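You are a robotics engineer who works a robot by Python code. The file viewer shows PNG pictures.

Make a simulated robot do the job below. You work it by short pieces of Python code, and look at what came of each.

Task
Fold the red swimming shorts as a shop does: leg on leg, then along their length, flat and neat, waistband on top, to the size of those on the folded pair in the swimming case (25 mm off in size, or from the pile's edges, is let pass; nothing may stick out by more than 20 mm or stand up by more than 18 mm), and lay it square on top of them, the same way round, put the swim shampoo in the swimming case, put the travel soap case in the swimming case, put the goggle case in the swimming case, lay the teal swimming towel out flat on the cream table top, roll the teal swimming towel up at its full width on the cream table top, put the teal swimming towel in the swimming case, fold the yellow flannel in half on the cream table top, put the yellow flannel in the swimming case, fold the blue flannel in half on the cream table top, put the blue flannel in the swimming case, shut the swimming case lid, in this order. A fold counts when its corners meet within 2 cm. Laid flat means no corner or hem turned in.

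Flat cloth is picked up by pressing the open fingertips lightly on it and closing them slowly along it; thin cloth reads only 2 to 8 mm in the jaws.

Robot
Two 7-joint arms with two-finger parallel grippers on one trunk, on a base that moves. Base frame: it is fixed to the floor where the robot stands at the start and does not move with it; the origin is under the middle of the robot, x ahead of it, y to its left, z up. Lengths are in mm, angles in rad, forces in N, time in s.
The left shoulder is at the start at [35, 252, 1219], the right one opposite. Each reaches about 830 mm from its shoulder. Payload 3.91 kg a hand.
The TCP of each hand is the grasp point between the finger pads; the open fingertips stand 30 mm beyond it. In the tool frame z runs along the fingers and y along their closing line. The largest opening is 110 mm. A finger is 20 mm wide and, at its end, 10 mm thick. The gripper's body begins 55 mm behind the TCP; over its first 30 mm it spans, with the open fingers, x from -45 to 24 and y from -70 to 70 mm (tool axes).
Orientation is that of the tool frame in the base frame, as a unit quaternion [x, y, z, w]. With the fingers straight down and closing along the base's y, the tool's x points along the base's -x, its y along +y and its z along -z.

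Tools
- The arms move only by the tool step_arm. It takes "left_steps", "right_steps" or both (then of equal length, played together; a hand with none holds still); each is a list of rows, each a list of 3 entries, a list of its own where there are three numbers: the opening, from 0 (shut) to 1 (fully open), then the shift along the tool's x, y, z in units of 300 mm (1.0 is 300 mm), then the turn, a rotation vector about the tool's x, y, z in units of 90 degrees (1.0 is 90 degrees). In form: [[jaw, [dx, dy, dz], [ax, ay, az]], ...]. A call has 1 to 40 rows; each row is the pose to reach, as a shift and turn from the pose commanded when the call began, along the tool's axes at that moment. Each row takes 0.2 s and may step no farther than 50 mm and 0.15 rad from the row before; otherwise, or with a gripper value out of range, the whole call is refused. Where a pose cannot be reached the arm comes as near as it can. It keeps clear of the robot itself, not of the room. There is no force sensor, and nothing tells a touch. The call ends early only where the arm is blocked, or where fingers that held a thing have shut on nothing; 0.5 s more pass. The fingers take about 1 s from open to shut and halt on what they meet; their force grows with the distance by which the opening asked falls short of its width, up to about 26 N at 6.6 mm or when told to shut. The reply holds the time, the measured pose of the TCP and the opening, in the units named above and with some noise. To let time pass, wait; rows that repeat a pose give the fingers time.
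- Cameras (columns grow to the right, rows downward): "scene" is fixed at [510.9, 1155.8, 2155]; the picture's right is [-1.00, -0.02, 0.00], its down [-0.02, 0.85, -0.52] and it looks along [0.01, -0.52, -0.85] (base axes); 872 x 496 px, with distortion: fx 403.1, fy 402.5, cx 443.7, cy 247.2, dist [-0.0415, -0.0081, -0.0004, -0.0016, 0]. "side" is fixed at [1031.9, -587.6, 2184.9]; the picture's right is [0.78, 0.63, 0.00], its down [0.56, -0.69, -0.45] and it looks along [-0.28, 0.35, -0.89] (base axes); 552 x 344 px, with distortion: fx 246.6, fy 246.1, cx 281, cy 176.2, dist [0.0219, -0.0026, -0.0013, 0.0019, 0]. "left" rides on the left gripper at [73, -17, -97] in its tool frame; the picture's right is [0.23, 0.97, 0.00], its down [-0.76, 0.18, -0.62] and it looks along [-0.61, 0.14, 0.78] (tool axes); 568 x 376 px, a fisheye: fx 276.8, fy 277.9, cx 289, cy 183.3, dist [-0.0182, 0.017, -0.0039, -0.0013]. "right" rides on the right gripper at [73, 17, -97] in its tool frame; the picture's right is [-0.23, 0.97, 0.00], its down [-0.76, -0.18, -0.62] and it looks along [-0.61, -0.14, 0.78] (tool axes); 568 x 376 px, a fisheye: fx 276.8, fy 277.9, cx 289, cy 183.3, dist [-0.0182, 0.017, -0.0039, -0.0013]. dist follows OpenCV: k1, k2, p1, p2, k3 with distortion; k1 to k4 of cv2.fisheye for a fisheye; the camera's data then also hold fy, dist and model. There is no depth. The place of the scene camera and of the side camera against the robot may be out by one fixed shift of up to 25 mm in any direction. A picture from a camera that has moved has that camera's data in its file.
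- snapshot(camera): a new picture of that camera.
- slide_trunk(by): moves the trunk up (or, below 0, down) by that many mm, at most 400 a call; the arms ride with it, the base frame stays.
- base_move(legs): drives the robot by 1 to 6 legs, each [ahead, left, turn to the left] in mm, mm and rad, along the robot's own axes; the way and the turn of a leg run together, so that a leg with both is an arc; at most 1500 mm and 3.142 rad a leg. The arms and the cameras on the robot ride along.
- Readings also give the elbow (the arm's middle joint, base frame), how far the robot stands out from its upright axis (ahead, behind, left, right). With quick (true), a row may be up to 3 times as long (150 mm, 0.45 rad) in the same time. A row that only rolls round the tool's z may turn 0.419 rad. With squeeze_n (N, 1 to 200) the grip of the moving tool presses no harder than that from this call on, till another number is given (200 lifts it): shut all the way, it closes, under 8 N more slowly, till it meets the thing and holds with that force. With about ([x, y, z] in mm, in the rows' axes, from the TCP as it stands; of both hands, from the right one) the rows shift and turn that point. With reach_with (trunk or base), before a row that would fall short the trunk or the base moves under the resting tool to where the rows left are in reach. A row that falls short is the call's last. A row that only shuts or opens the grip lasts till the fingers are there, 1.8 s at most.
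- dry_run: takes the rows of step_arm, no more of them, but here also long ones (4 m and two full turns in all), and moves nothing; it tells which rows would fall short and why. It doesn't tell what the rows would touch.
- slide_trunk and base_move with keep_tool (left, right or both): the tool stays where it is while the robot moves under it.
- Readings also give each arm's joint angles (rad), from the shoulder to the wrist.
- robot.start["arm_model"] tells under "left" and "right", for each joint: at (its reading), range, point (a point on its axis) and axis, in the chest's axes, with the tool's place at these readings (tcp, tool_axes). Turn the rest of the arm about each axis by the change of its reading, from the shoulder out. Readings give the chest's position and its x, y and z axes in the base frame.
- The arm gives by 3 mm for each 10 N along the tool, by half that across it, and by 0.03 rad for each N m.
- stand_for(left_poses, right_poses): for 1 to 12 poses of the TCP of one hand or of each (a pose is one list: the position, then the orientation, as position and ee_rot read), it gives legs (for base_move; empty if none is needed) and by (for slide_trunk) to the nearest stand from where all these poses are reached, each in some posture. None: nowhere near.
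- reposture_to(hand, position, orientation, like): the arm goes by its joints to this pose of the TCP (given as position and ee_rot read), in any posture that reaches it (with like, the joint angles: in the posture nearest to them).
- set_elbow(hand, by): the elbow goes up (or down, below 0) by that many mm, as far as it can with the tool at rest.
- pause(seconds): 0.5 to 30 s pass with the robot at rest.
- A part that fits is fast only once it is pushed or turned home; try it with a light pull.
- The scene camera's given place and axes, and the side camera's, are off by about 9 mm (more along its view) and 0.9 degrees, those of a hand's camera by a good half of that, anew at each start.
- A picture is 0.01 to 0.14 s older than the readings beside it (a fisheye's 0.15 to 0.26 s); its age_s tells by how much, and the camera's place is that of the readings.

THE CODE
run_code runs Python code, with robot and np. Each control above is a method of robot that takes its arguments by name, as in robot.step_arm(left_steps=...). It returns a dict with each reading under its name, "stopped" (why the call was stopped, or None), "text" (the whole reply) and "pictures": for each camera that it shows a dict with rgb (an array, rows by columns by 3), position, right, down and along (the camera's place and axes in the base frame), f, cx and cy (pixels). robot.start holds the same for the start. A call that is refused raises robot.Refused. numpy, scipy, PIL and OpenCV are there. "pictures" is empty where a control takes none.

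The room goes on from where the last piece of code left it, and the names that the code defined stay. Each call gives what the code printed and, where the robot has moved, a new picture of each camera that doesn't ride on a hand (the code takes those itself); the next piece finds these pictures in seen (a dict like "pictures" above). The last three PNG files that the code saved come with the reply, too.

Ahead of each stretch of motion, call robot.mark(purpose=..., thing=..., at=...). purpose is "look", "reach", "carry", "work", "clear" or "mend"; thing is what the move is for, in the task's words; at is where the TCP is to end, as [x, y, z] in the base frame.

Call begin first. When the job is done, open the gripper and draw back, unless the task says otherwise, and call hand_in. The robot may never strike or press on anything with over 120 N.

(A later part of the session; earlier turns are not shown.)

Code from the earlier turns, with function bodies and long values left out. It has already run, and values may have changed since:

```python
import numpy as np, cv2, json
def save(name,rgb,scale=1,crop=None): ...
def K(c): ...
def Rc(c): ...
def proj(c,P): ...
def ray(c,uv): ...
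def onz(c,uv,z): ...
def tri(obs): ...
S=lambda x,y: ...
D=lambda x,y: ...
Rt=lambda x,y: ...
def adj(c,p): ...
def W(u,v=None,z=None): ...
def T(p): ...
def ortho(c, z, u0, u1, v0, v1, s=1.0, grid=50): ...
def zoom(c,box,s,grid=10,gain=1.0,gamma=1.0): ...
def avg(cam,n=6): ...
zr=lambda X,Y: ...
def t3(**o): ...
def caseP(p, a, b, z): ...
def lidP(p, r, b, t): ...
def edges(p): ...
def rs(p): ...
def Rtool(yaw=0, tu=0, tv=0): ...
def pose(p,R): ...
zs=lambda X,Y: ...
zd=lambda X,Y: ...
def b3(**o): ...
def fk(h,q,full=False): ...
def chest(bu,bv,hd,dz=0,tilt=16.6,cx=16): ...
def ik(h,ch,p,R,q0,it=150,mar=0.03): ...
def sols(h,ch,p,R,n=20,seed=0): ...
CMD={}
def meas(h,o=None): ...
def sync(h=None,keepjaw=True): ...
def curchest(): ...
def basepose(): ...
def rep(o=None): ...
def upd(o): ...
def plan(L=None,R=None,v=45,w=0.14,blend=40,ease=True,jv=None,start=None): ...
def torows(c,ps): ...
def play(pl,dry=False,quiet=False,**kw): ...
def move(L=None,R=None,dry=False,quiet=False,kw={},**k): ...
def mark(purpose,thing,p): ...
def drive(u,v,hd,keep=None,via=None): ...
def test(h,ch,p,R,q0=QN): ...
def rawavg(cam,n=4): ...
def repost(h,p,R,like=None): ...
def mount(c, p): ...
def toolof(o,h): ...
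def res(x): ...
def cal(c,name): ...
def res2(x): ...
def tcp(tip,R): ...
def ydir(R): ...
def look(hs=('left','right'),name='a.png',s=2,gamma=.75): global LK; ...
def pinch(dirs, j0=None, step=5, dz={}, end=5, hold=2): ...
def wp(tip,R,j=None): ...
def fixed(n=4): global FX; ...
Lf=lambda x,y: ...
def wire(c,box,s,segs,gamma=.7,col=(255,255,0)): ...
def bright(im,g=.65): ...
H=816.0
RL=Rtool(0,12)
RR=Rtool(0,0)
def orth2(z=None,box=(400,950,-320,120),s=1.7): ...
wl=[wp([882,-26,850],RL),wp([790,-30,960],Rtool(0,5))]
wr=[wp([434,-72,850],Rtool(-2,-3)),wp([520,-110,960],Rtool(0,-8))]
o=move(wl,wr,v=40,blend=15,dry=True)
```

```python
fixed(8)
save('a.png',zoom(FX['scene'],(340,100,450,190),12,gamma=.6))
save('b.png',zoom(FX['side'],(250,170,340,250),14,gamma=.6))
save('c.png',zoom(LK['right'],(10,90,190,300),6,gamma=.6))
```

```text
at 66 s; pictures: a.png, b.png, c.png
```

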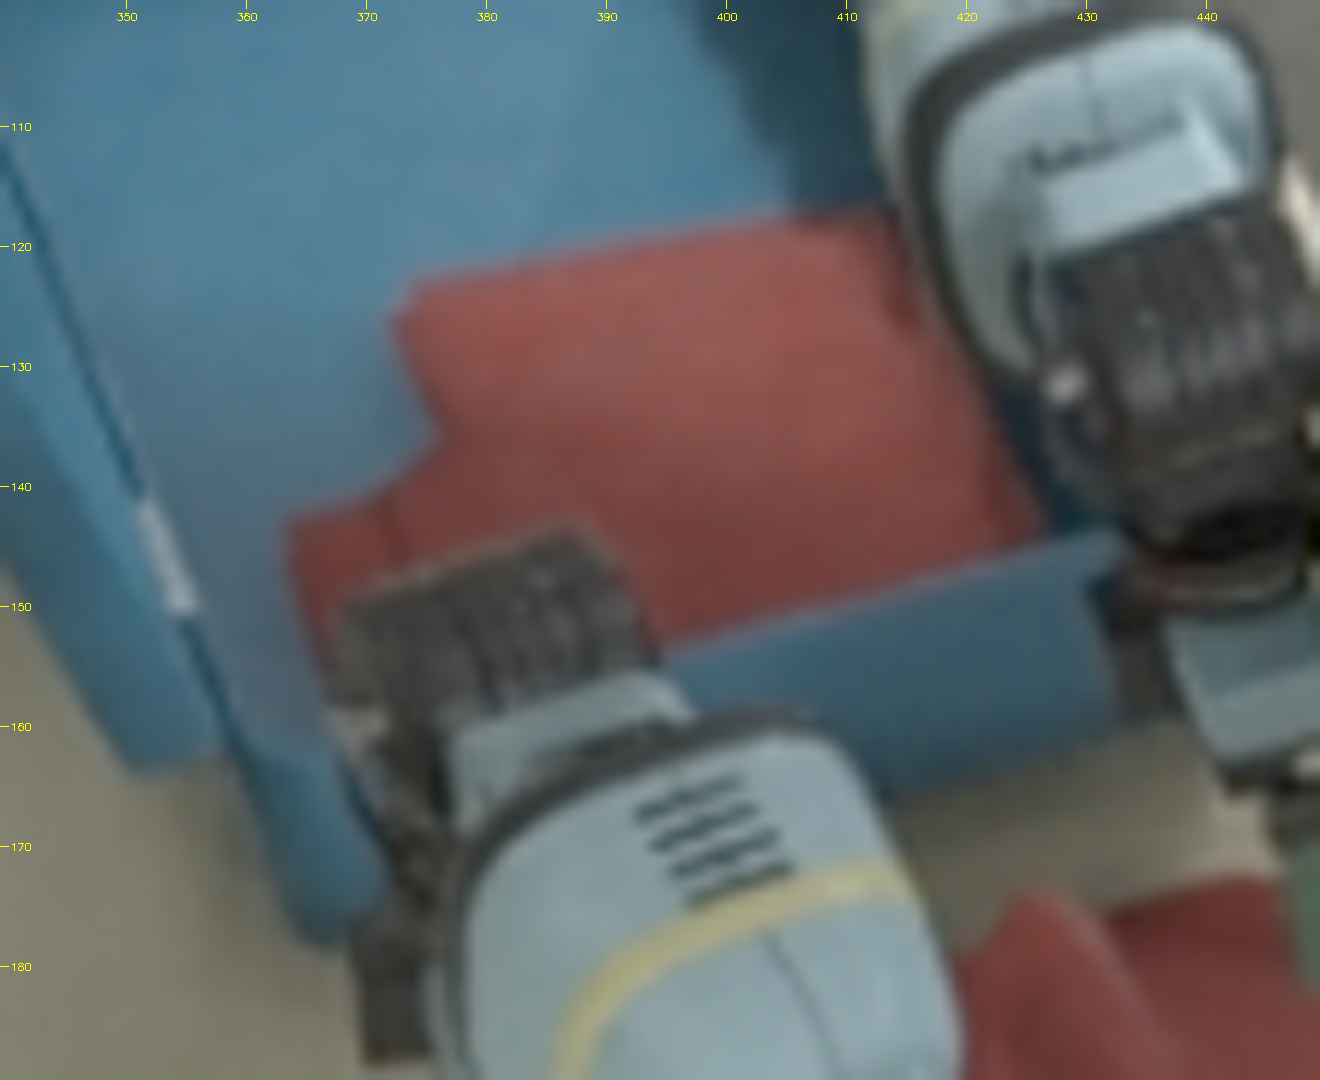

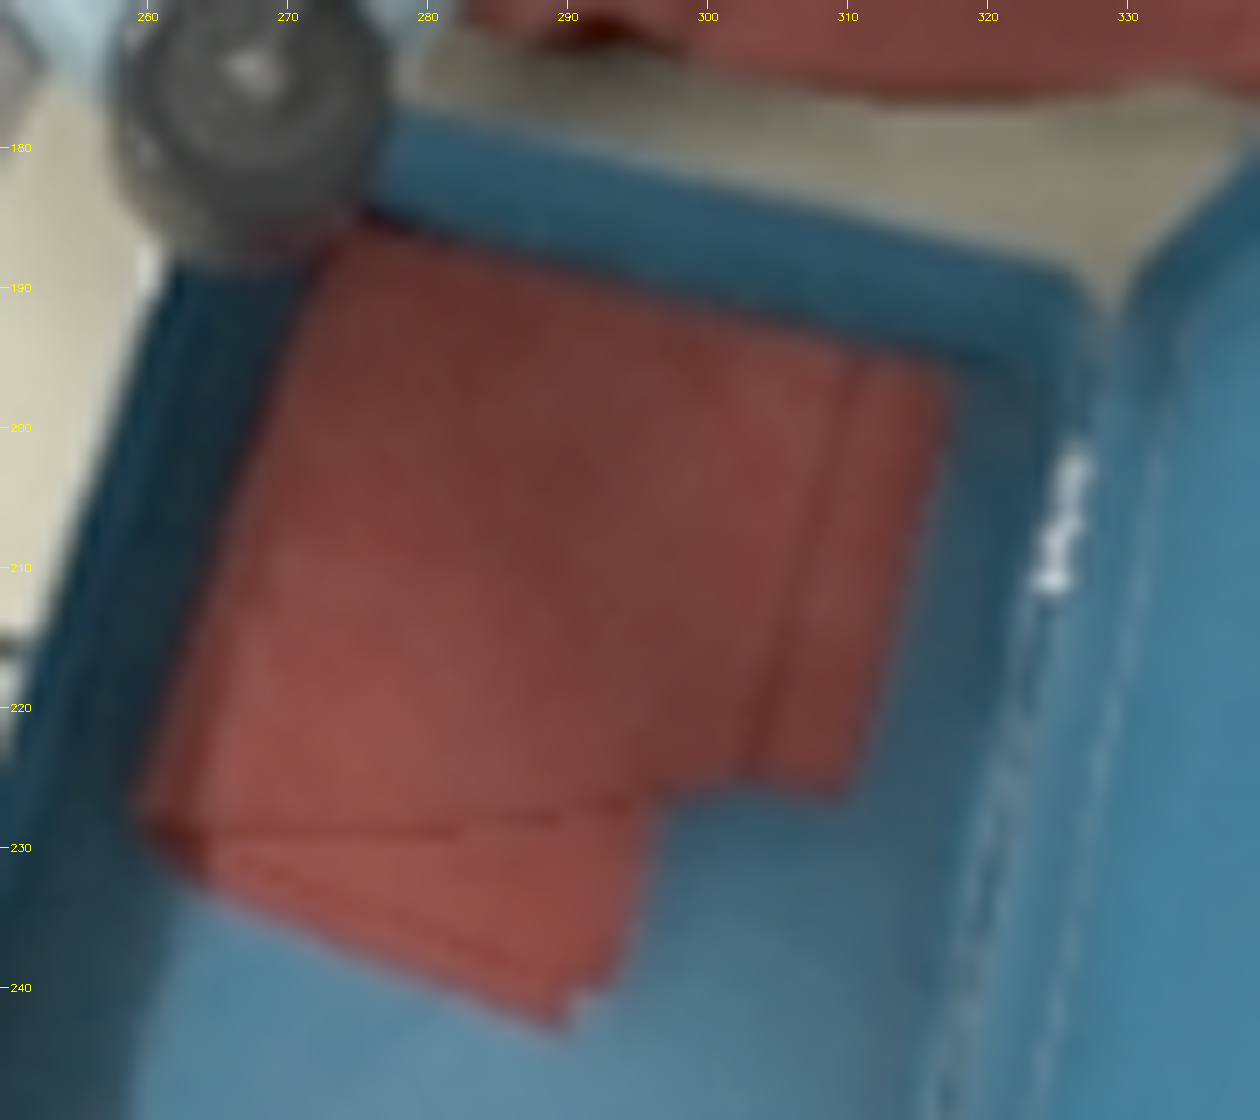

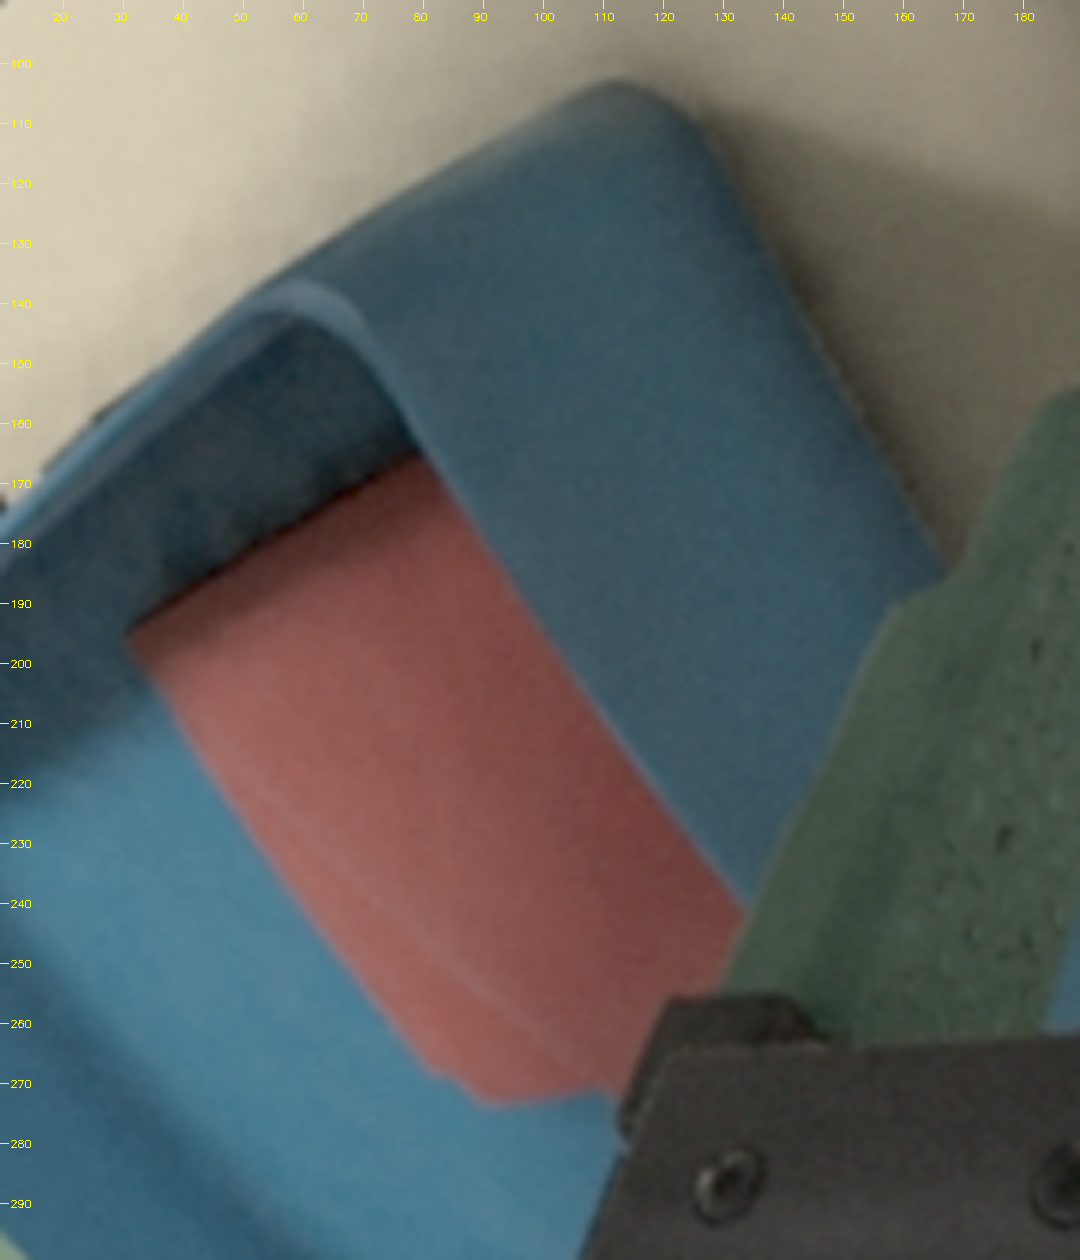

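```python
zs=lambda X,Y:np.array([X/12-.5+340,Y/12-.5+100])
zd=lambda X,Y:np.array([X/14-.5+250,Y/14-.5+170])
zr=lambda X,Y:np.array([X/6-.5+10,Y/6-.5+90])
CC=dict(scene=FX['scene'],side=FX['side'],right=LK['right'])
def t3(**o):
    p,e=tri([(CC[c],uv) for c,uv in o.items()]); return T(p),e
print('waistR',t3(scene=zs(285,522),side=zd(845,803)))
print('hem1',t3(scene=zs(412,280),side=zd(563,1038),right=zr(437,1075)))
print('hem2',t3(scene=zs(387,318),side=zd(612,990),right=zr(482,1106)))
print('foldR',t3(side=zd(128,812),right=zr(122,637)))
for zz in(825,835):
    print(zz,T(onz(CC['side'],[zd(958,370),zd(845,803),zd(128,812),zd(345,225),zd(563,1038),zd(612,990)],zz)))
    print(T(onz(CC['right'],[zr(122,637),zr(420,452)],zz)))
# case rim
for zz in (915,920,925):
    print('rim',zz,T(onz(CC['side'],[zd(440,110),zd(1030,258),zd(150,290),zd(20,690)],zz)),T(onz(CC['right'],[zr(420,440),zr(740,890),zr(20,510)],zz)),T(onz(CC['scene'],[zs(700,640),zs(1080,535)],zz)))
```

```text
waistR (array([ 798.74, -488.02,  825.04]), [0.2, 0.1])
hem1 (array([ 728.61, -610.32,  821.49]), [0.3, 0.9, 2.9])
hem2 (array([ 740.59, -587.94,  825.81]), [0.1, 0.9, 2.1])
foldR (array([ 540.04, -592.73,  834.21]), [0.8, 2.4])
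825 [[ 785.79 -294.09  825.  ]
 [ 797.89 -487.83  825.  ]
 [ 533.67 -591.57  825.  ]
 [ 519.8  -321.82  825.  ]
 [ 724.76 -613.72  825.  ]
 [ 736.25 -589.81  825.  ]]
[[ 547.27 -608.13  825.  ]
 [ 529.71 -422.12  825.  ]]
835 [[ 785.86 -298.55  835.  ]
 [ 797.87 -490.85  835.  ]
 [ 535.61 -593.82  835.  ]
 [ 521.85 -326.08  835.  ]
 [ 725.29 -615.8   835.  ]
 [ 736.69 -592.07  835.  ]]
[[ 544.12 -589.24  835.  ]
 [ 527.21 -410.12  835.  ]]
rim 915 [[ 555.48 -298.14  915.  ]
 [ 799.1  -277.84  915.  ]
 [ 476.   -414.06  915.  ]
 [ 494.7  -583.21  915.  ]] [[ 505.43 -312.71  915.  ]
 [ 598.35 -299.12  915.  ]
 [ 485.31 -451.86  915.  ]] [[ 674.97 -295.14  915.  ]
 [ 534.79 -308.23  915.  ]]
rim 920 [[ 556.44 -300.52  920.  ]
 [ 799.08 -280.29  920.  ]
 [ 477.27 -415.97  920.  ]
 [ 495.89 -584.45  920.  ]] [[ 504.24 -306.75  920.  ]
 [ 594.57 -293.54  920.  ]
 [ 484.68 -442.03  920.  ]] [[ 675.67 -290.17  920.  ]
 [ 536.07 -303.21  920.  ]]
rim 925 [[ 557.39 -302.9   925.  ]
 [ 799.07 -282.75  925.  ]
 [ 478.54 -417.89  925.  ]
 [ 497.09 -585.69  925.  ]] [[ 503.04 -300.79  925.  ]
 [ 590.79 -287.95  925.  ]
 [ 484.04 -432.21  925.  ]] [[ 676.38 -285.21  925.  ]
 [ 537.34 -298.19  925.  ]]
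at 66 s; pictures: none, as the robot has not moved
```

```python
RL=Rtool(-90);RR=Rtool(90)
wl=[wp([631,30,880],RL,100),wp([631,30,838],RL),wp([631,30,818.3],RL)]
wr=[wp([622,-160,885],RR,60),wp([622,-160,840],RR),wp([622,-160,817.5],RR)]
o=move(wl,wr,v=[45,30,8],w=.148,blend=12,dry=True)
if 'every row' in o['text']:
    mark('reach','red swimming shorts',wl[-1][0])
    move(wl,wr,v=[45,30,8],w=.148,blend=12)
    look()
```

```text
DRY 16 rows: every row is in reach
t 70.0 stopped: None base [266.4   1.7  -7.8] chest z 1225.2
  left [631.   29.8 852.8] err [ 0.  -0.2  4.5] rot 0.4 jaw 99.5 q [ 1.48  0.47 -1.7   1.93  1.15 -1.42  0.08] elb [ 632.  332. 1101.]
  right [ 621.9 -160.2  852.3] err [-0.1 -0.2  4.8] rot 0.5 jaw 59.1 q [ 1.48  0.57 -1.68  1.94  1.16 -1.4  -0.29] elb [ 513. -440. 1106.]
at 70 s; pictures: scene, side, a.png
```

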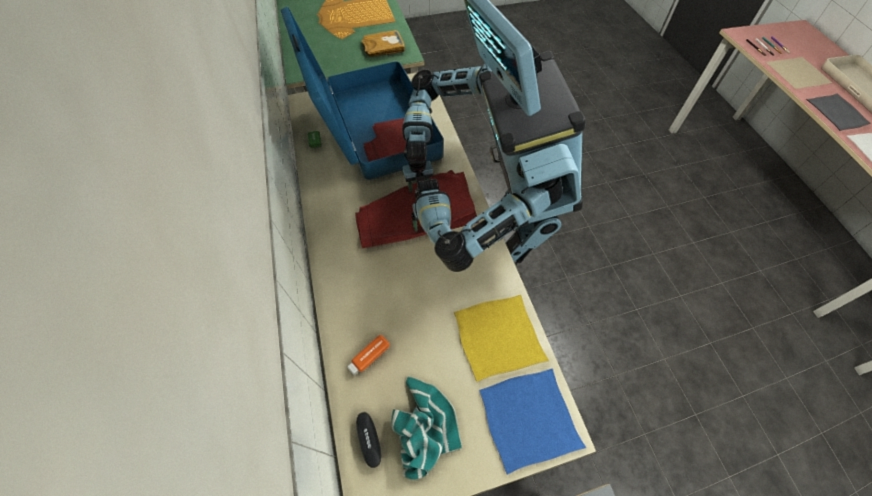

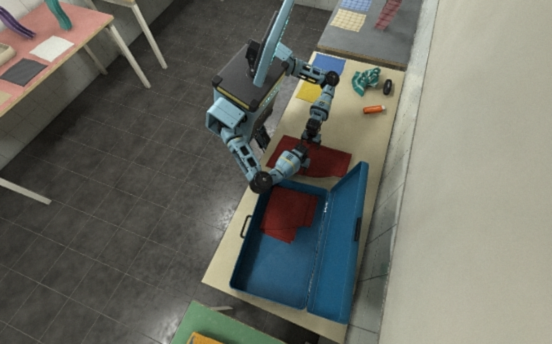

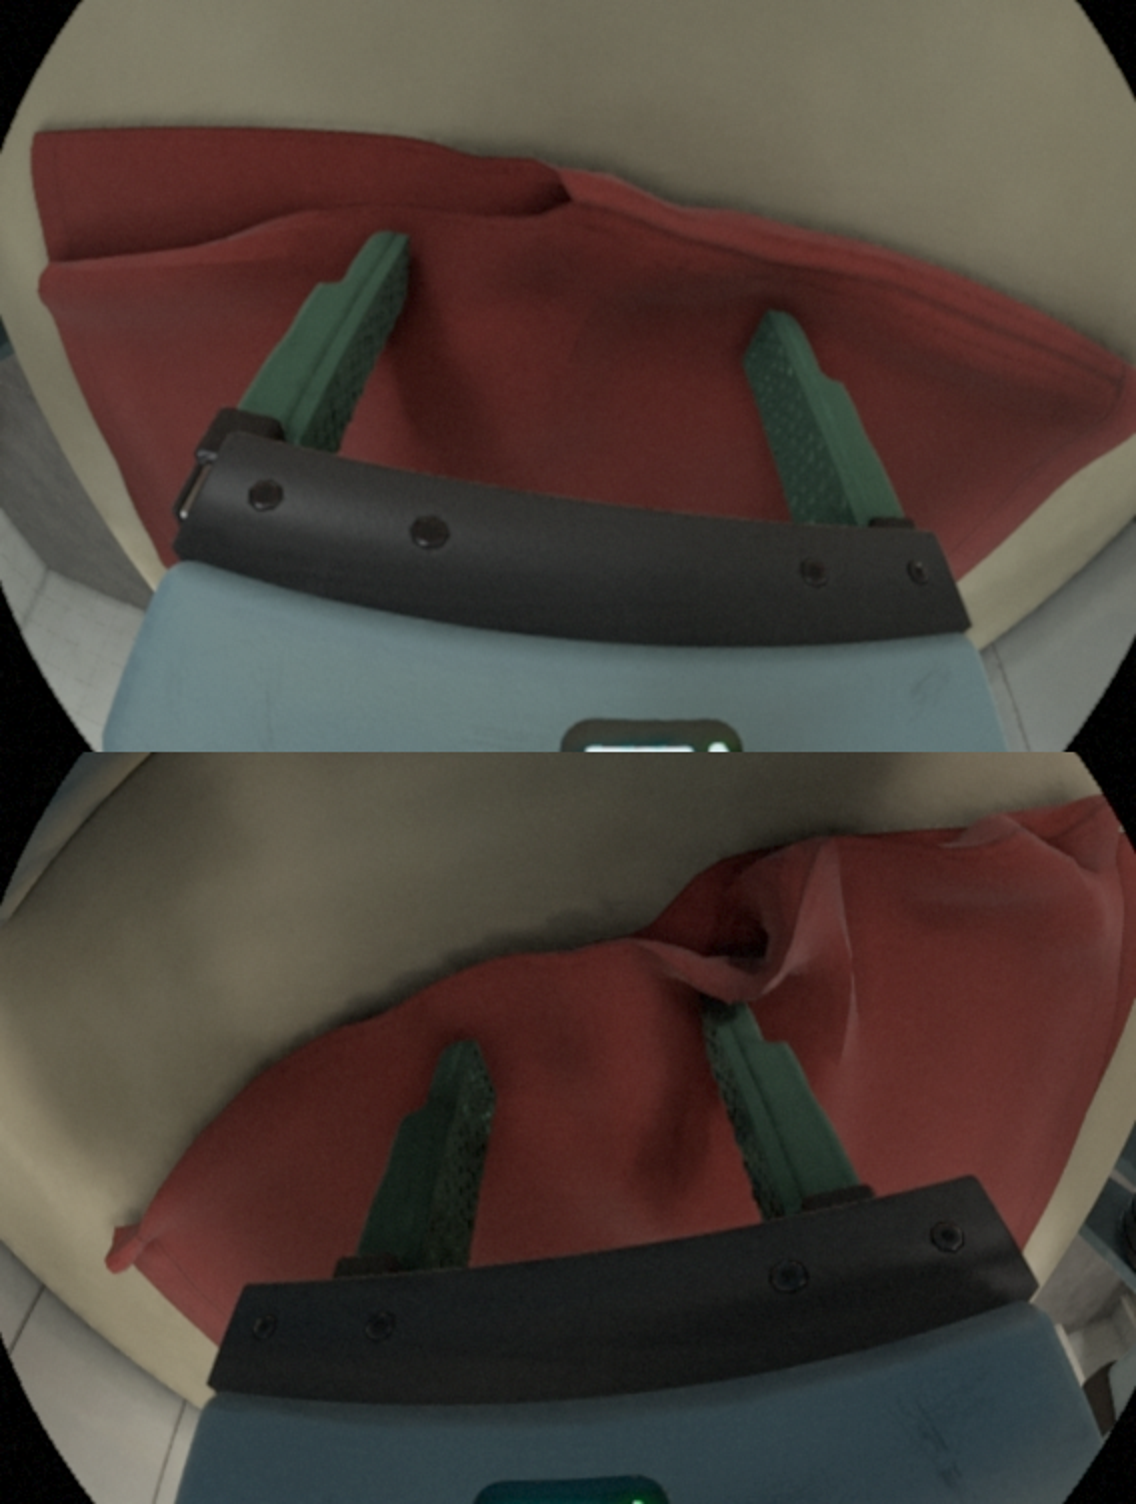

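```python
p,R,j=CMD['right']
rows=[(p+[-i*0.8,0,1.5],R,60+8*i) for i in range(1,6)]
mark('work','red swimming shorts',rows[-1][0])
play({'right':rows})
look()
```

```text
t 71.3 stopped: None base [266.4   1.7  -7.8] chest z 1224.8
  left [631.   29.7 852.8] err [-0.  -0.3  4.5] rot 0.4 jaw 99.4 q [ 1.48  0.47 -1.7   1.94  1.15 -1.42  0.08] elb [ 632.  333. 1101.]
  right [ 619.3 -160.   852.9] err [ 1.3 -0.   3.9] rot 0.3 jaw 99.4 q [ 1.47  0.58 -1.68  1.96  1.15 -1.41 -0.27] elb [ 512. -442. 1105.]
at 71 s; pictures: scene, side, a.png
```

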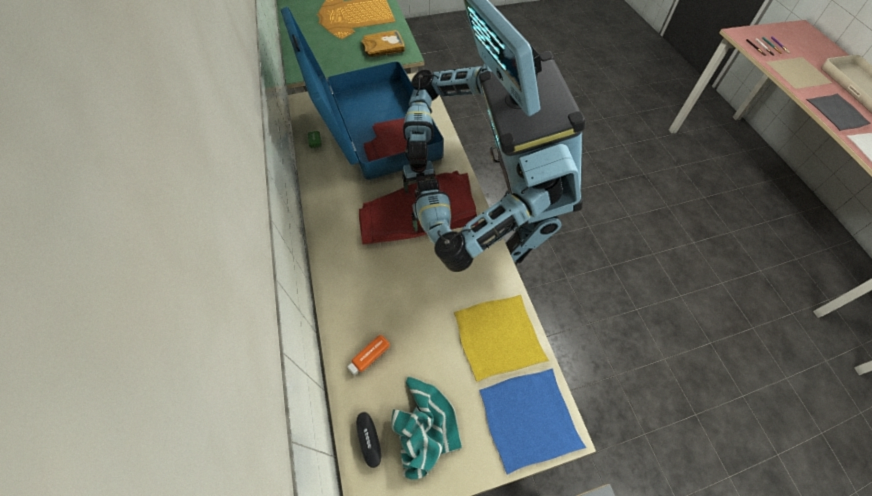

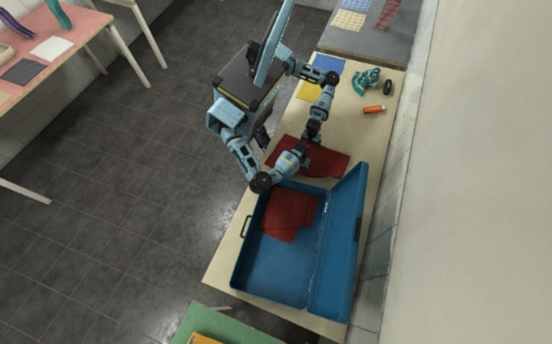

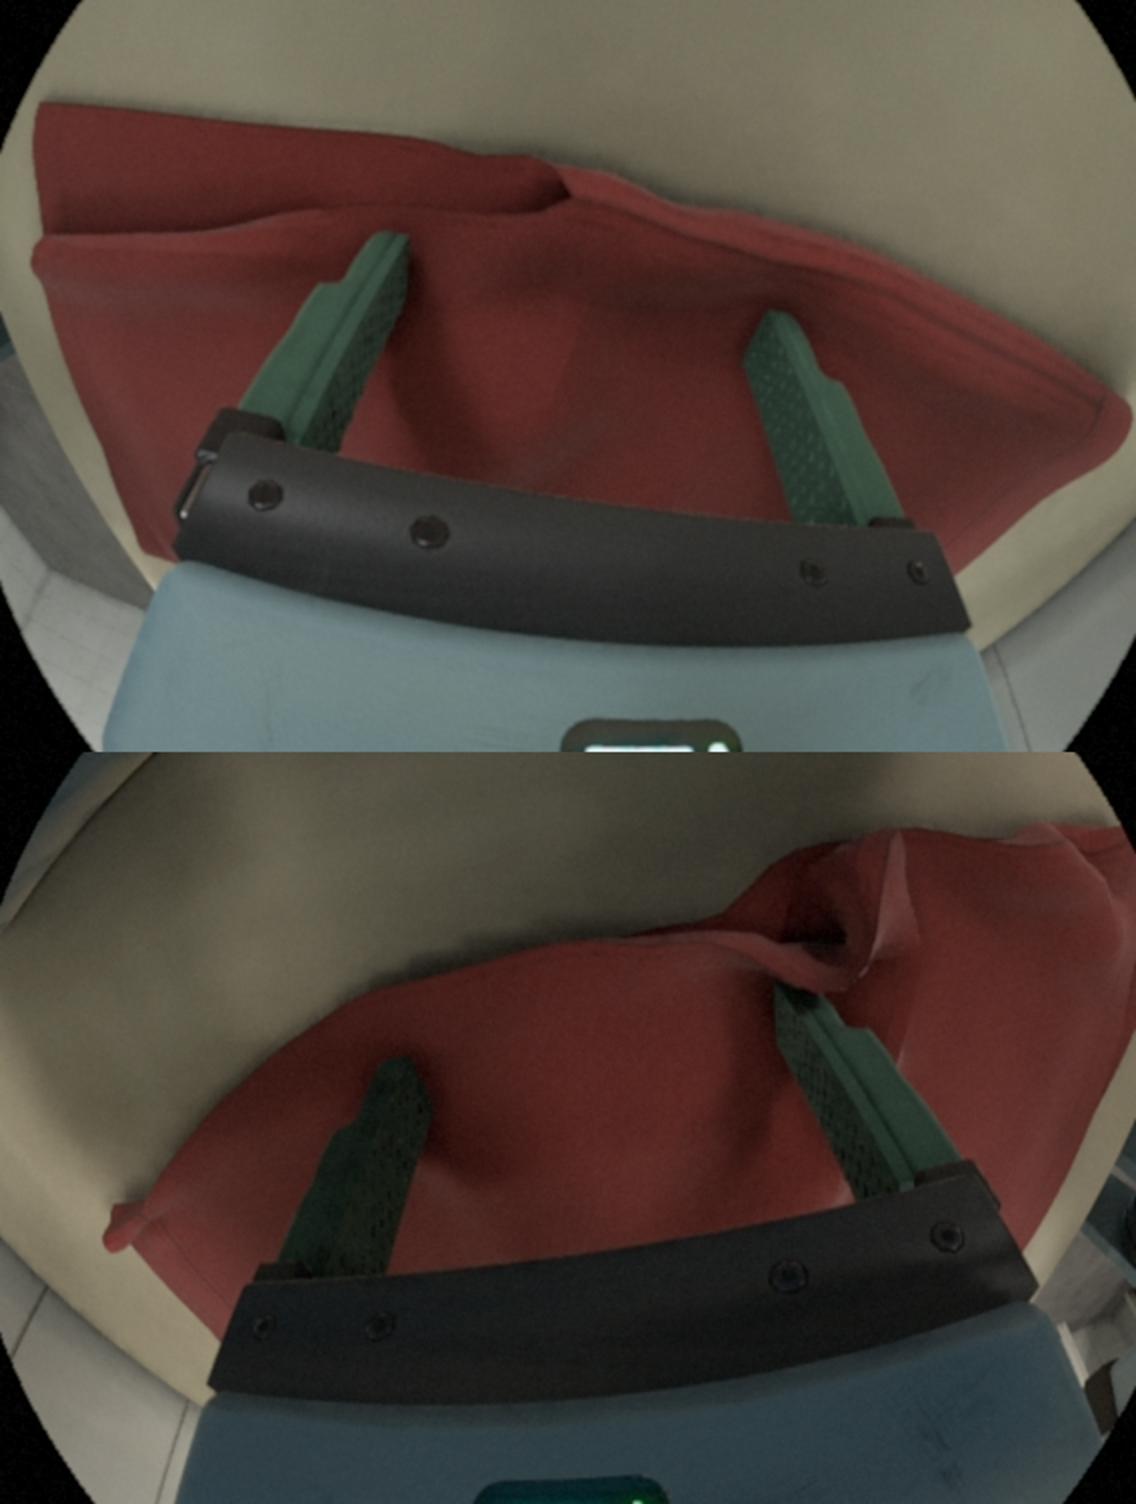

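```python
orth2(box=(370,950,-320,120))
```

```text
at 71 s; pictures: a.png, b.png, c.png
```

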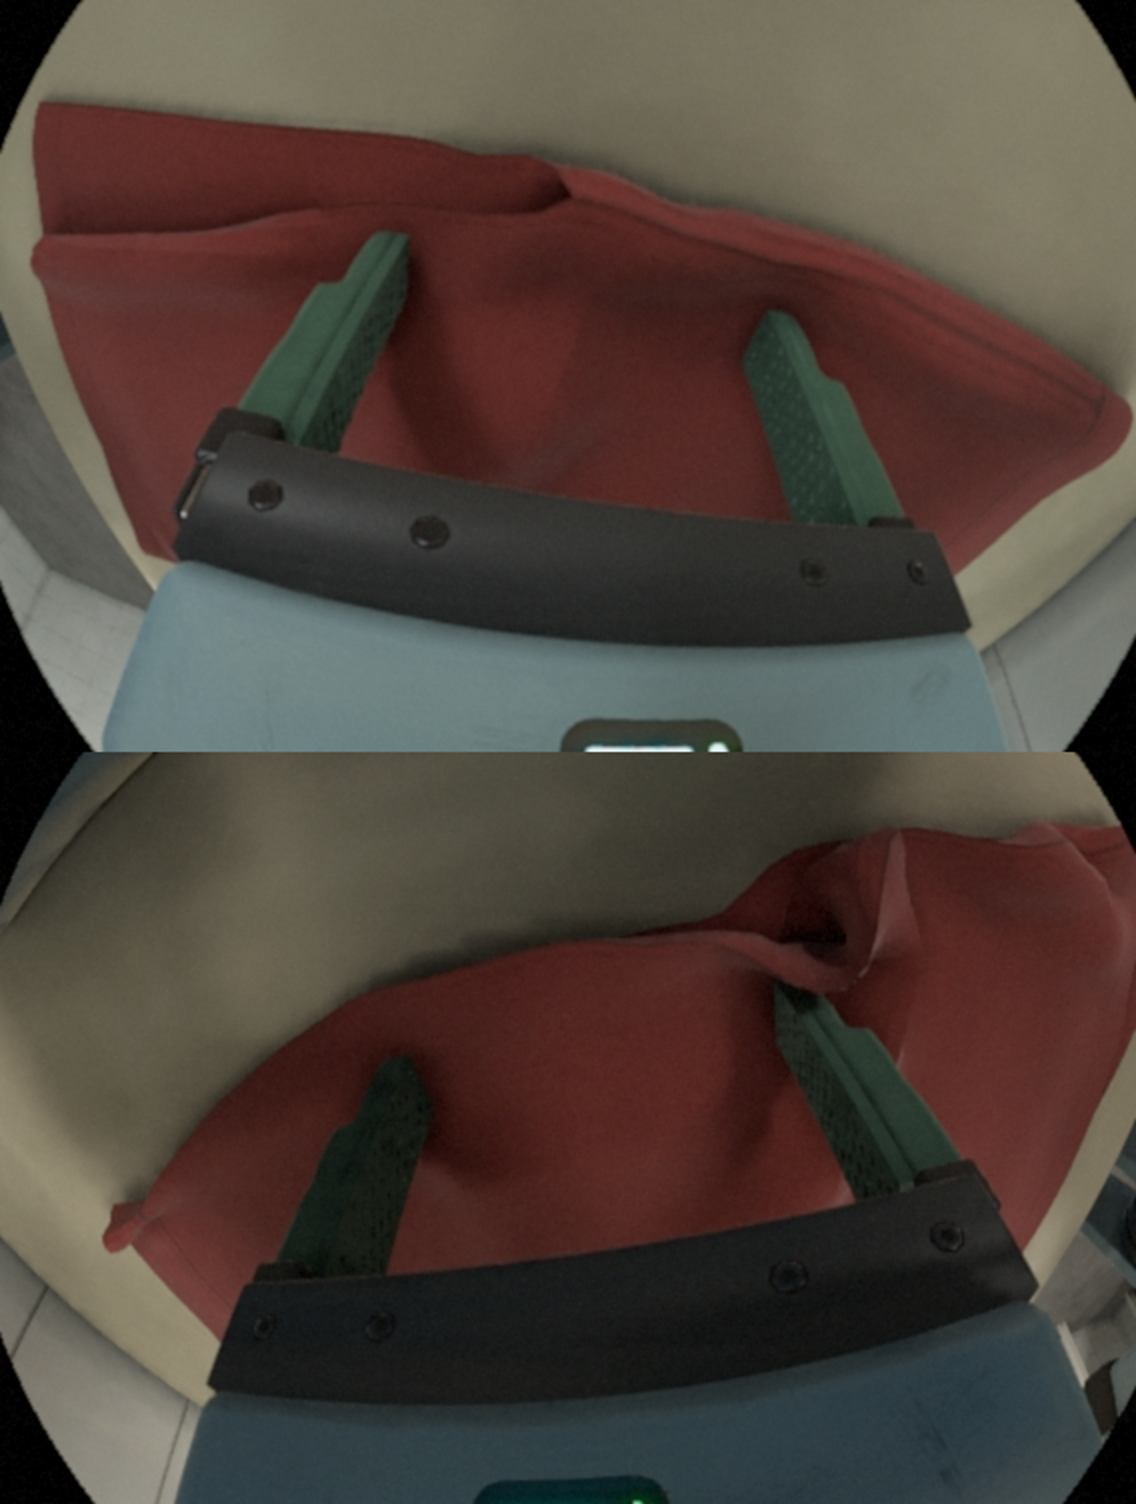

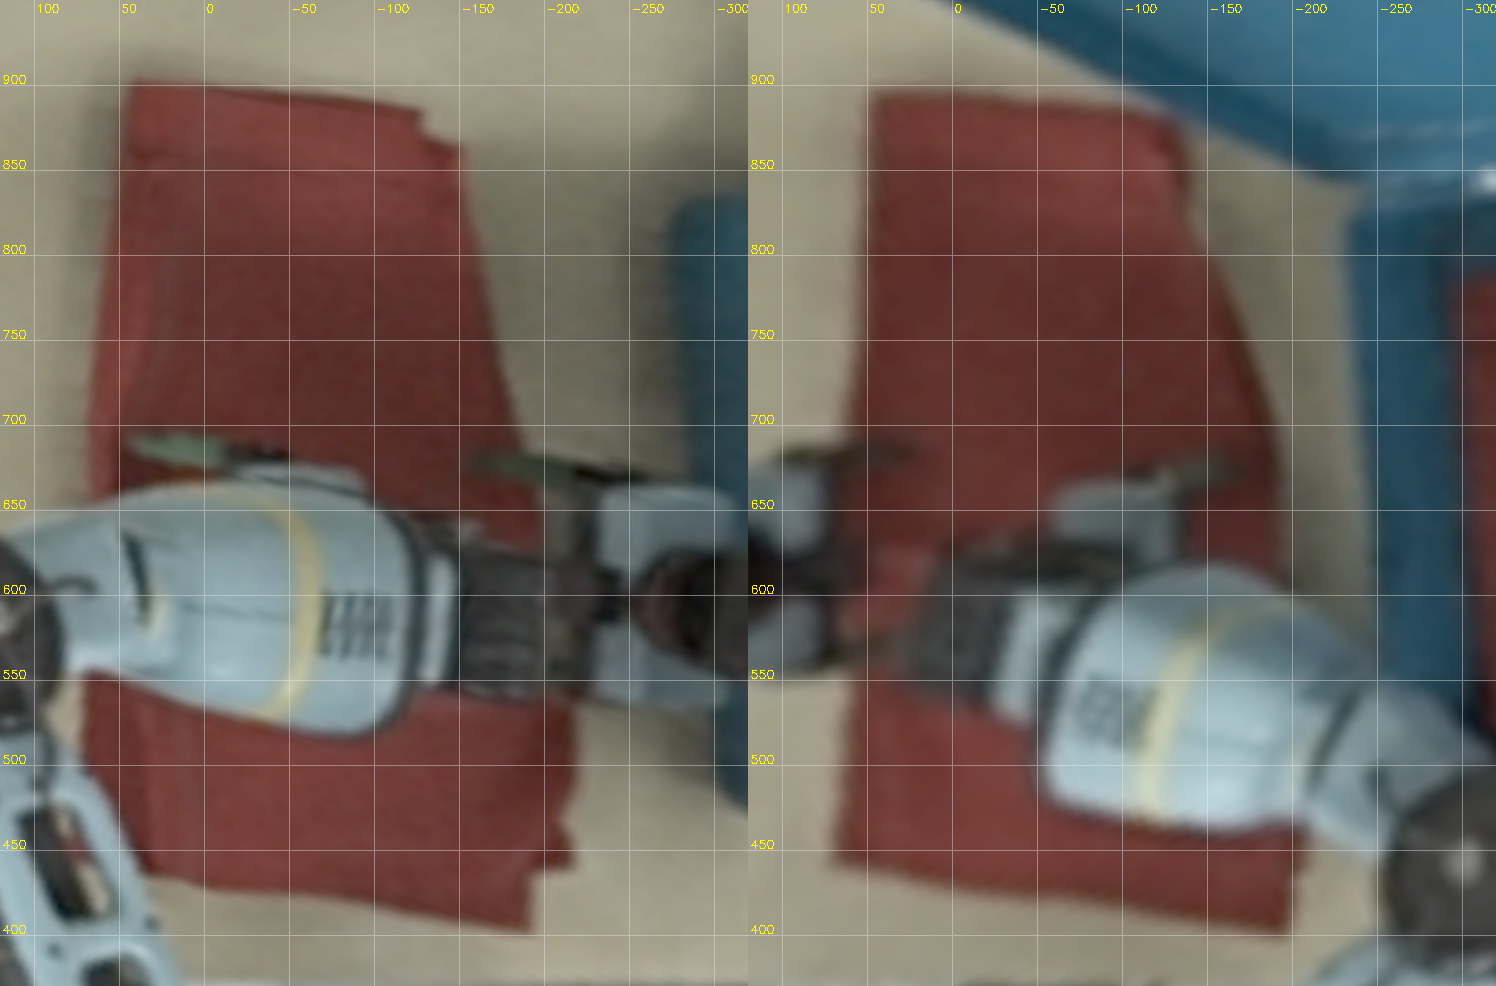

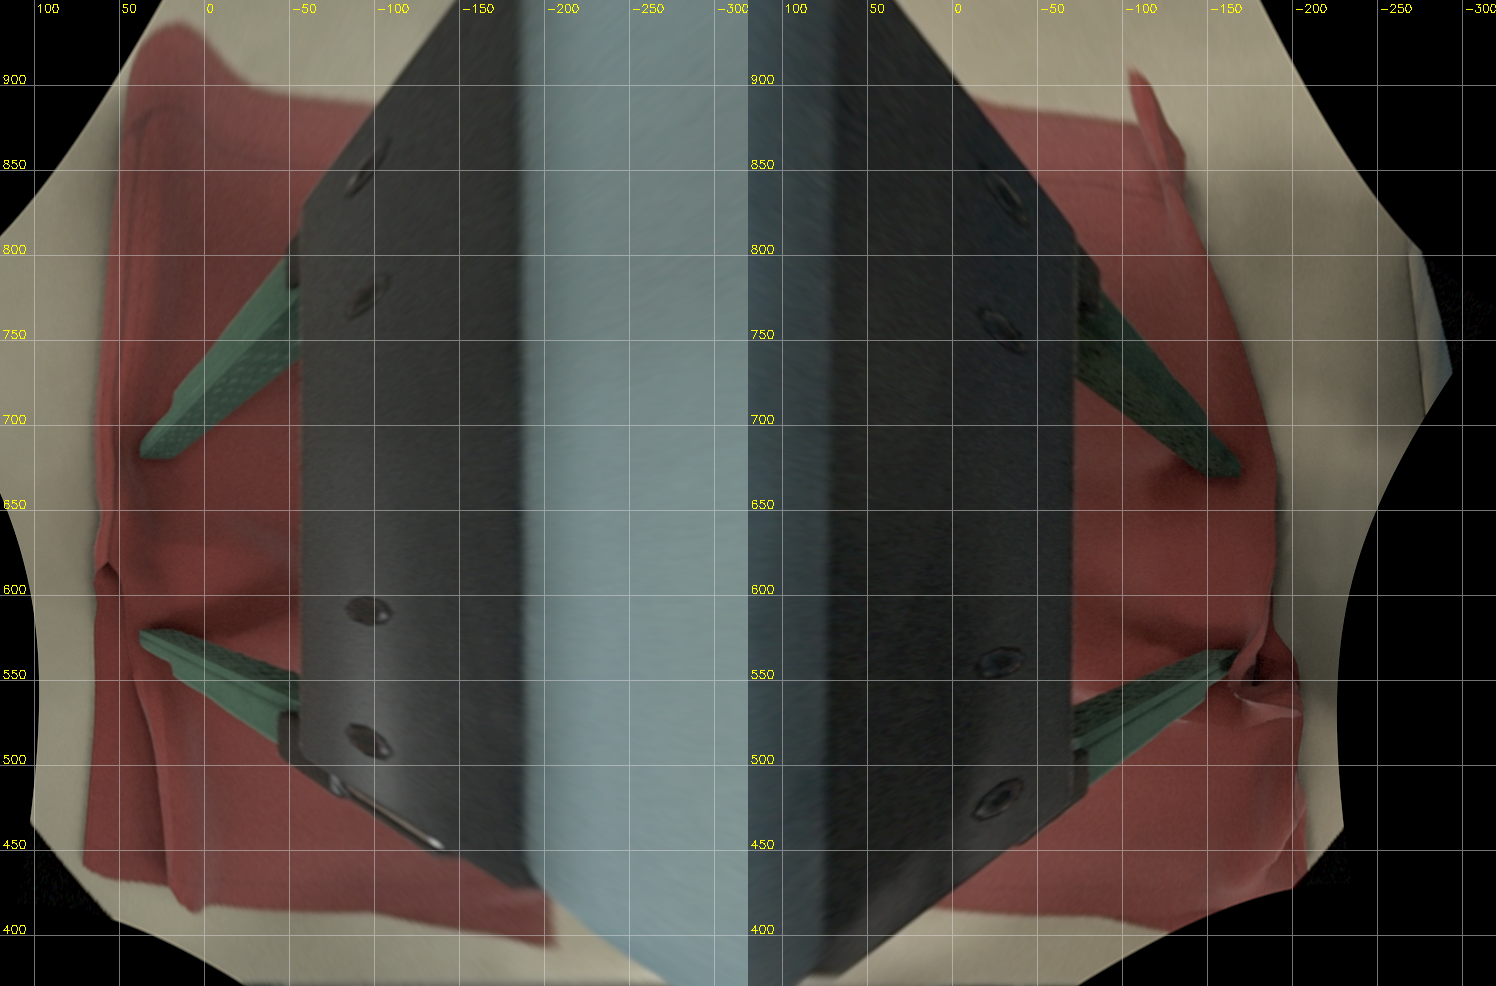

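```python
RL=Rtool(-5,20);RR=Rtool(90,-3)
pl,pr=CMD['left'][0],CMD['right'][0]
wl=[(pl+[0,0,45],None,90),wp([846,-100,865],RL,16),wp([846,-100,841],RL),wp([846,-100,822],RL)]
wr=[(pr+[0,0,45],None,90),wp([468,-178,865],RR,16),wp([468,-178,842],RR),wp([468,-178,821],RR)]
o=move(wl,wr,v=[35,45,25,8],w=.148,blend=15,dry=True)
if 'every row' in o['text']:
    mark('mend','red swimming shorts',wl[-1][0])
    move(wl,wr,v=[35,45,25,8],w=.148,blend=15)
    orth2(box=(370,950,-320,120))
```

```text
DRY 17 rows: every row is in reach
t 75.1 stopped: None base [266.4   1.7  -7.8] chest z 1224.9
  left [ 836.1 -101.   851.5] err [ 0.3 -1.   1.3] rot 0.1 jaw 15.5 q [ 1.45 -0.04 -1.49  0.98  0.84 -1.29  1.15] elb [ 626.  165. 1088.]
  right [ 470.2 -178.7  853. ] err [ 0.6 -0.7  2. ] rot 0.3 jaw 16.3 q [ 1.38  0.74 -1.81  2.4   0.96 -1.48  0.02] elb [ 465. -484. 1090.]
at 75 s; pictures: scene, side, a.png, b.png, c.png
```

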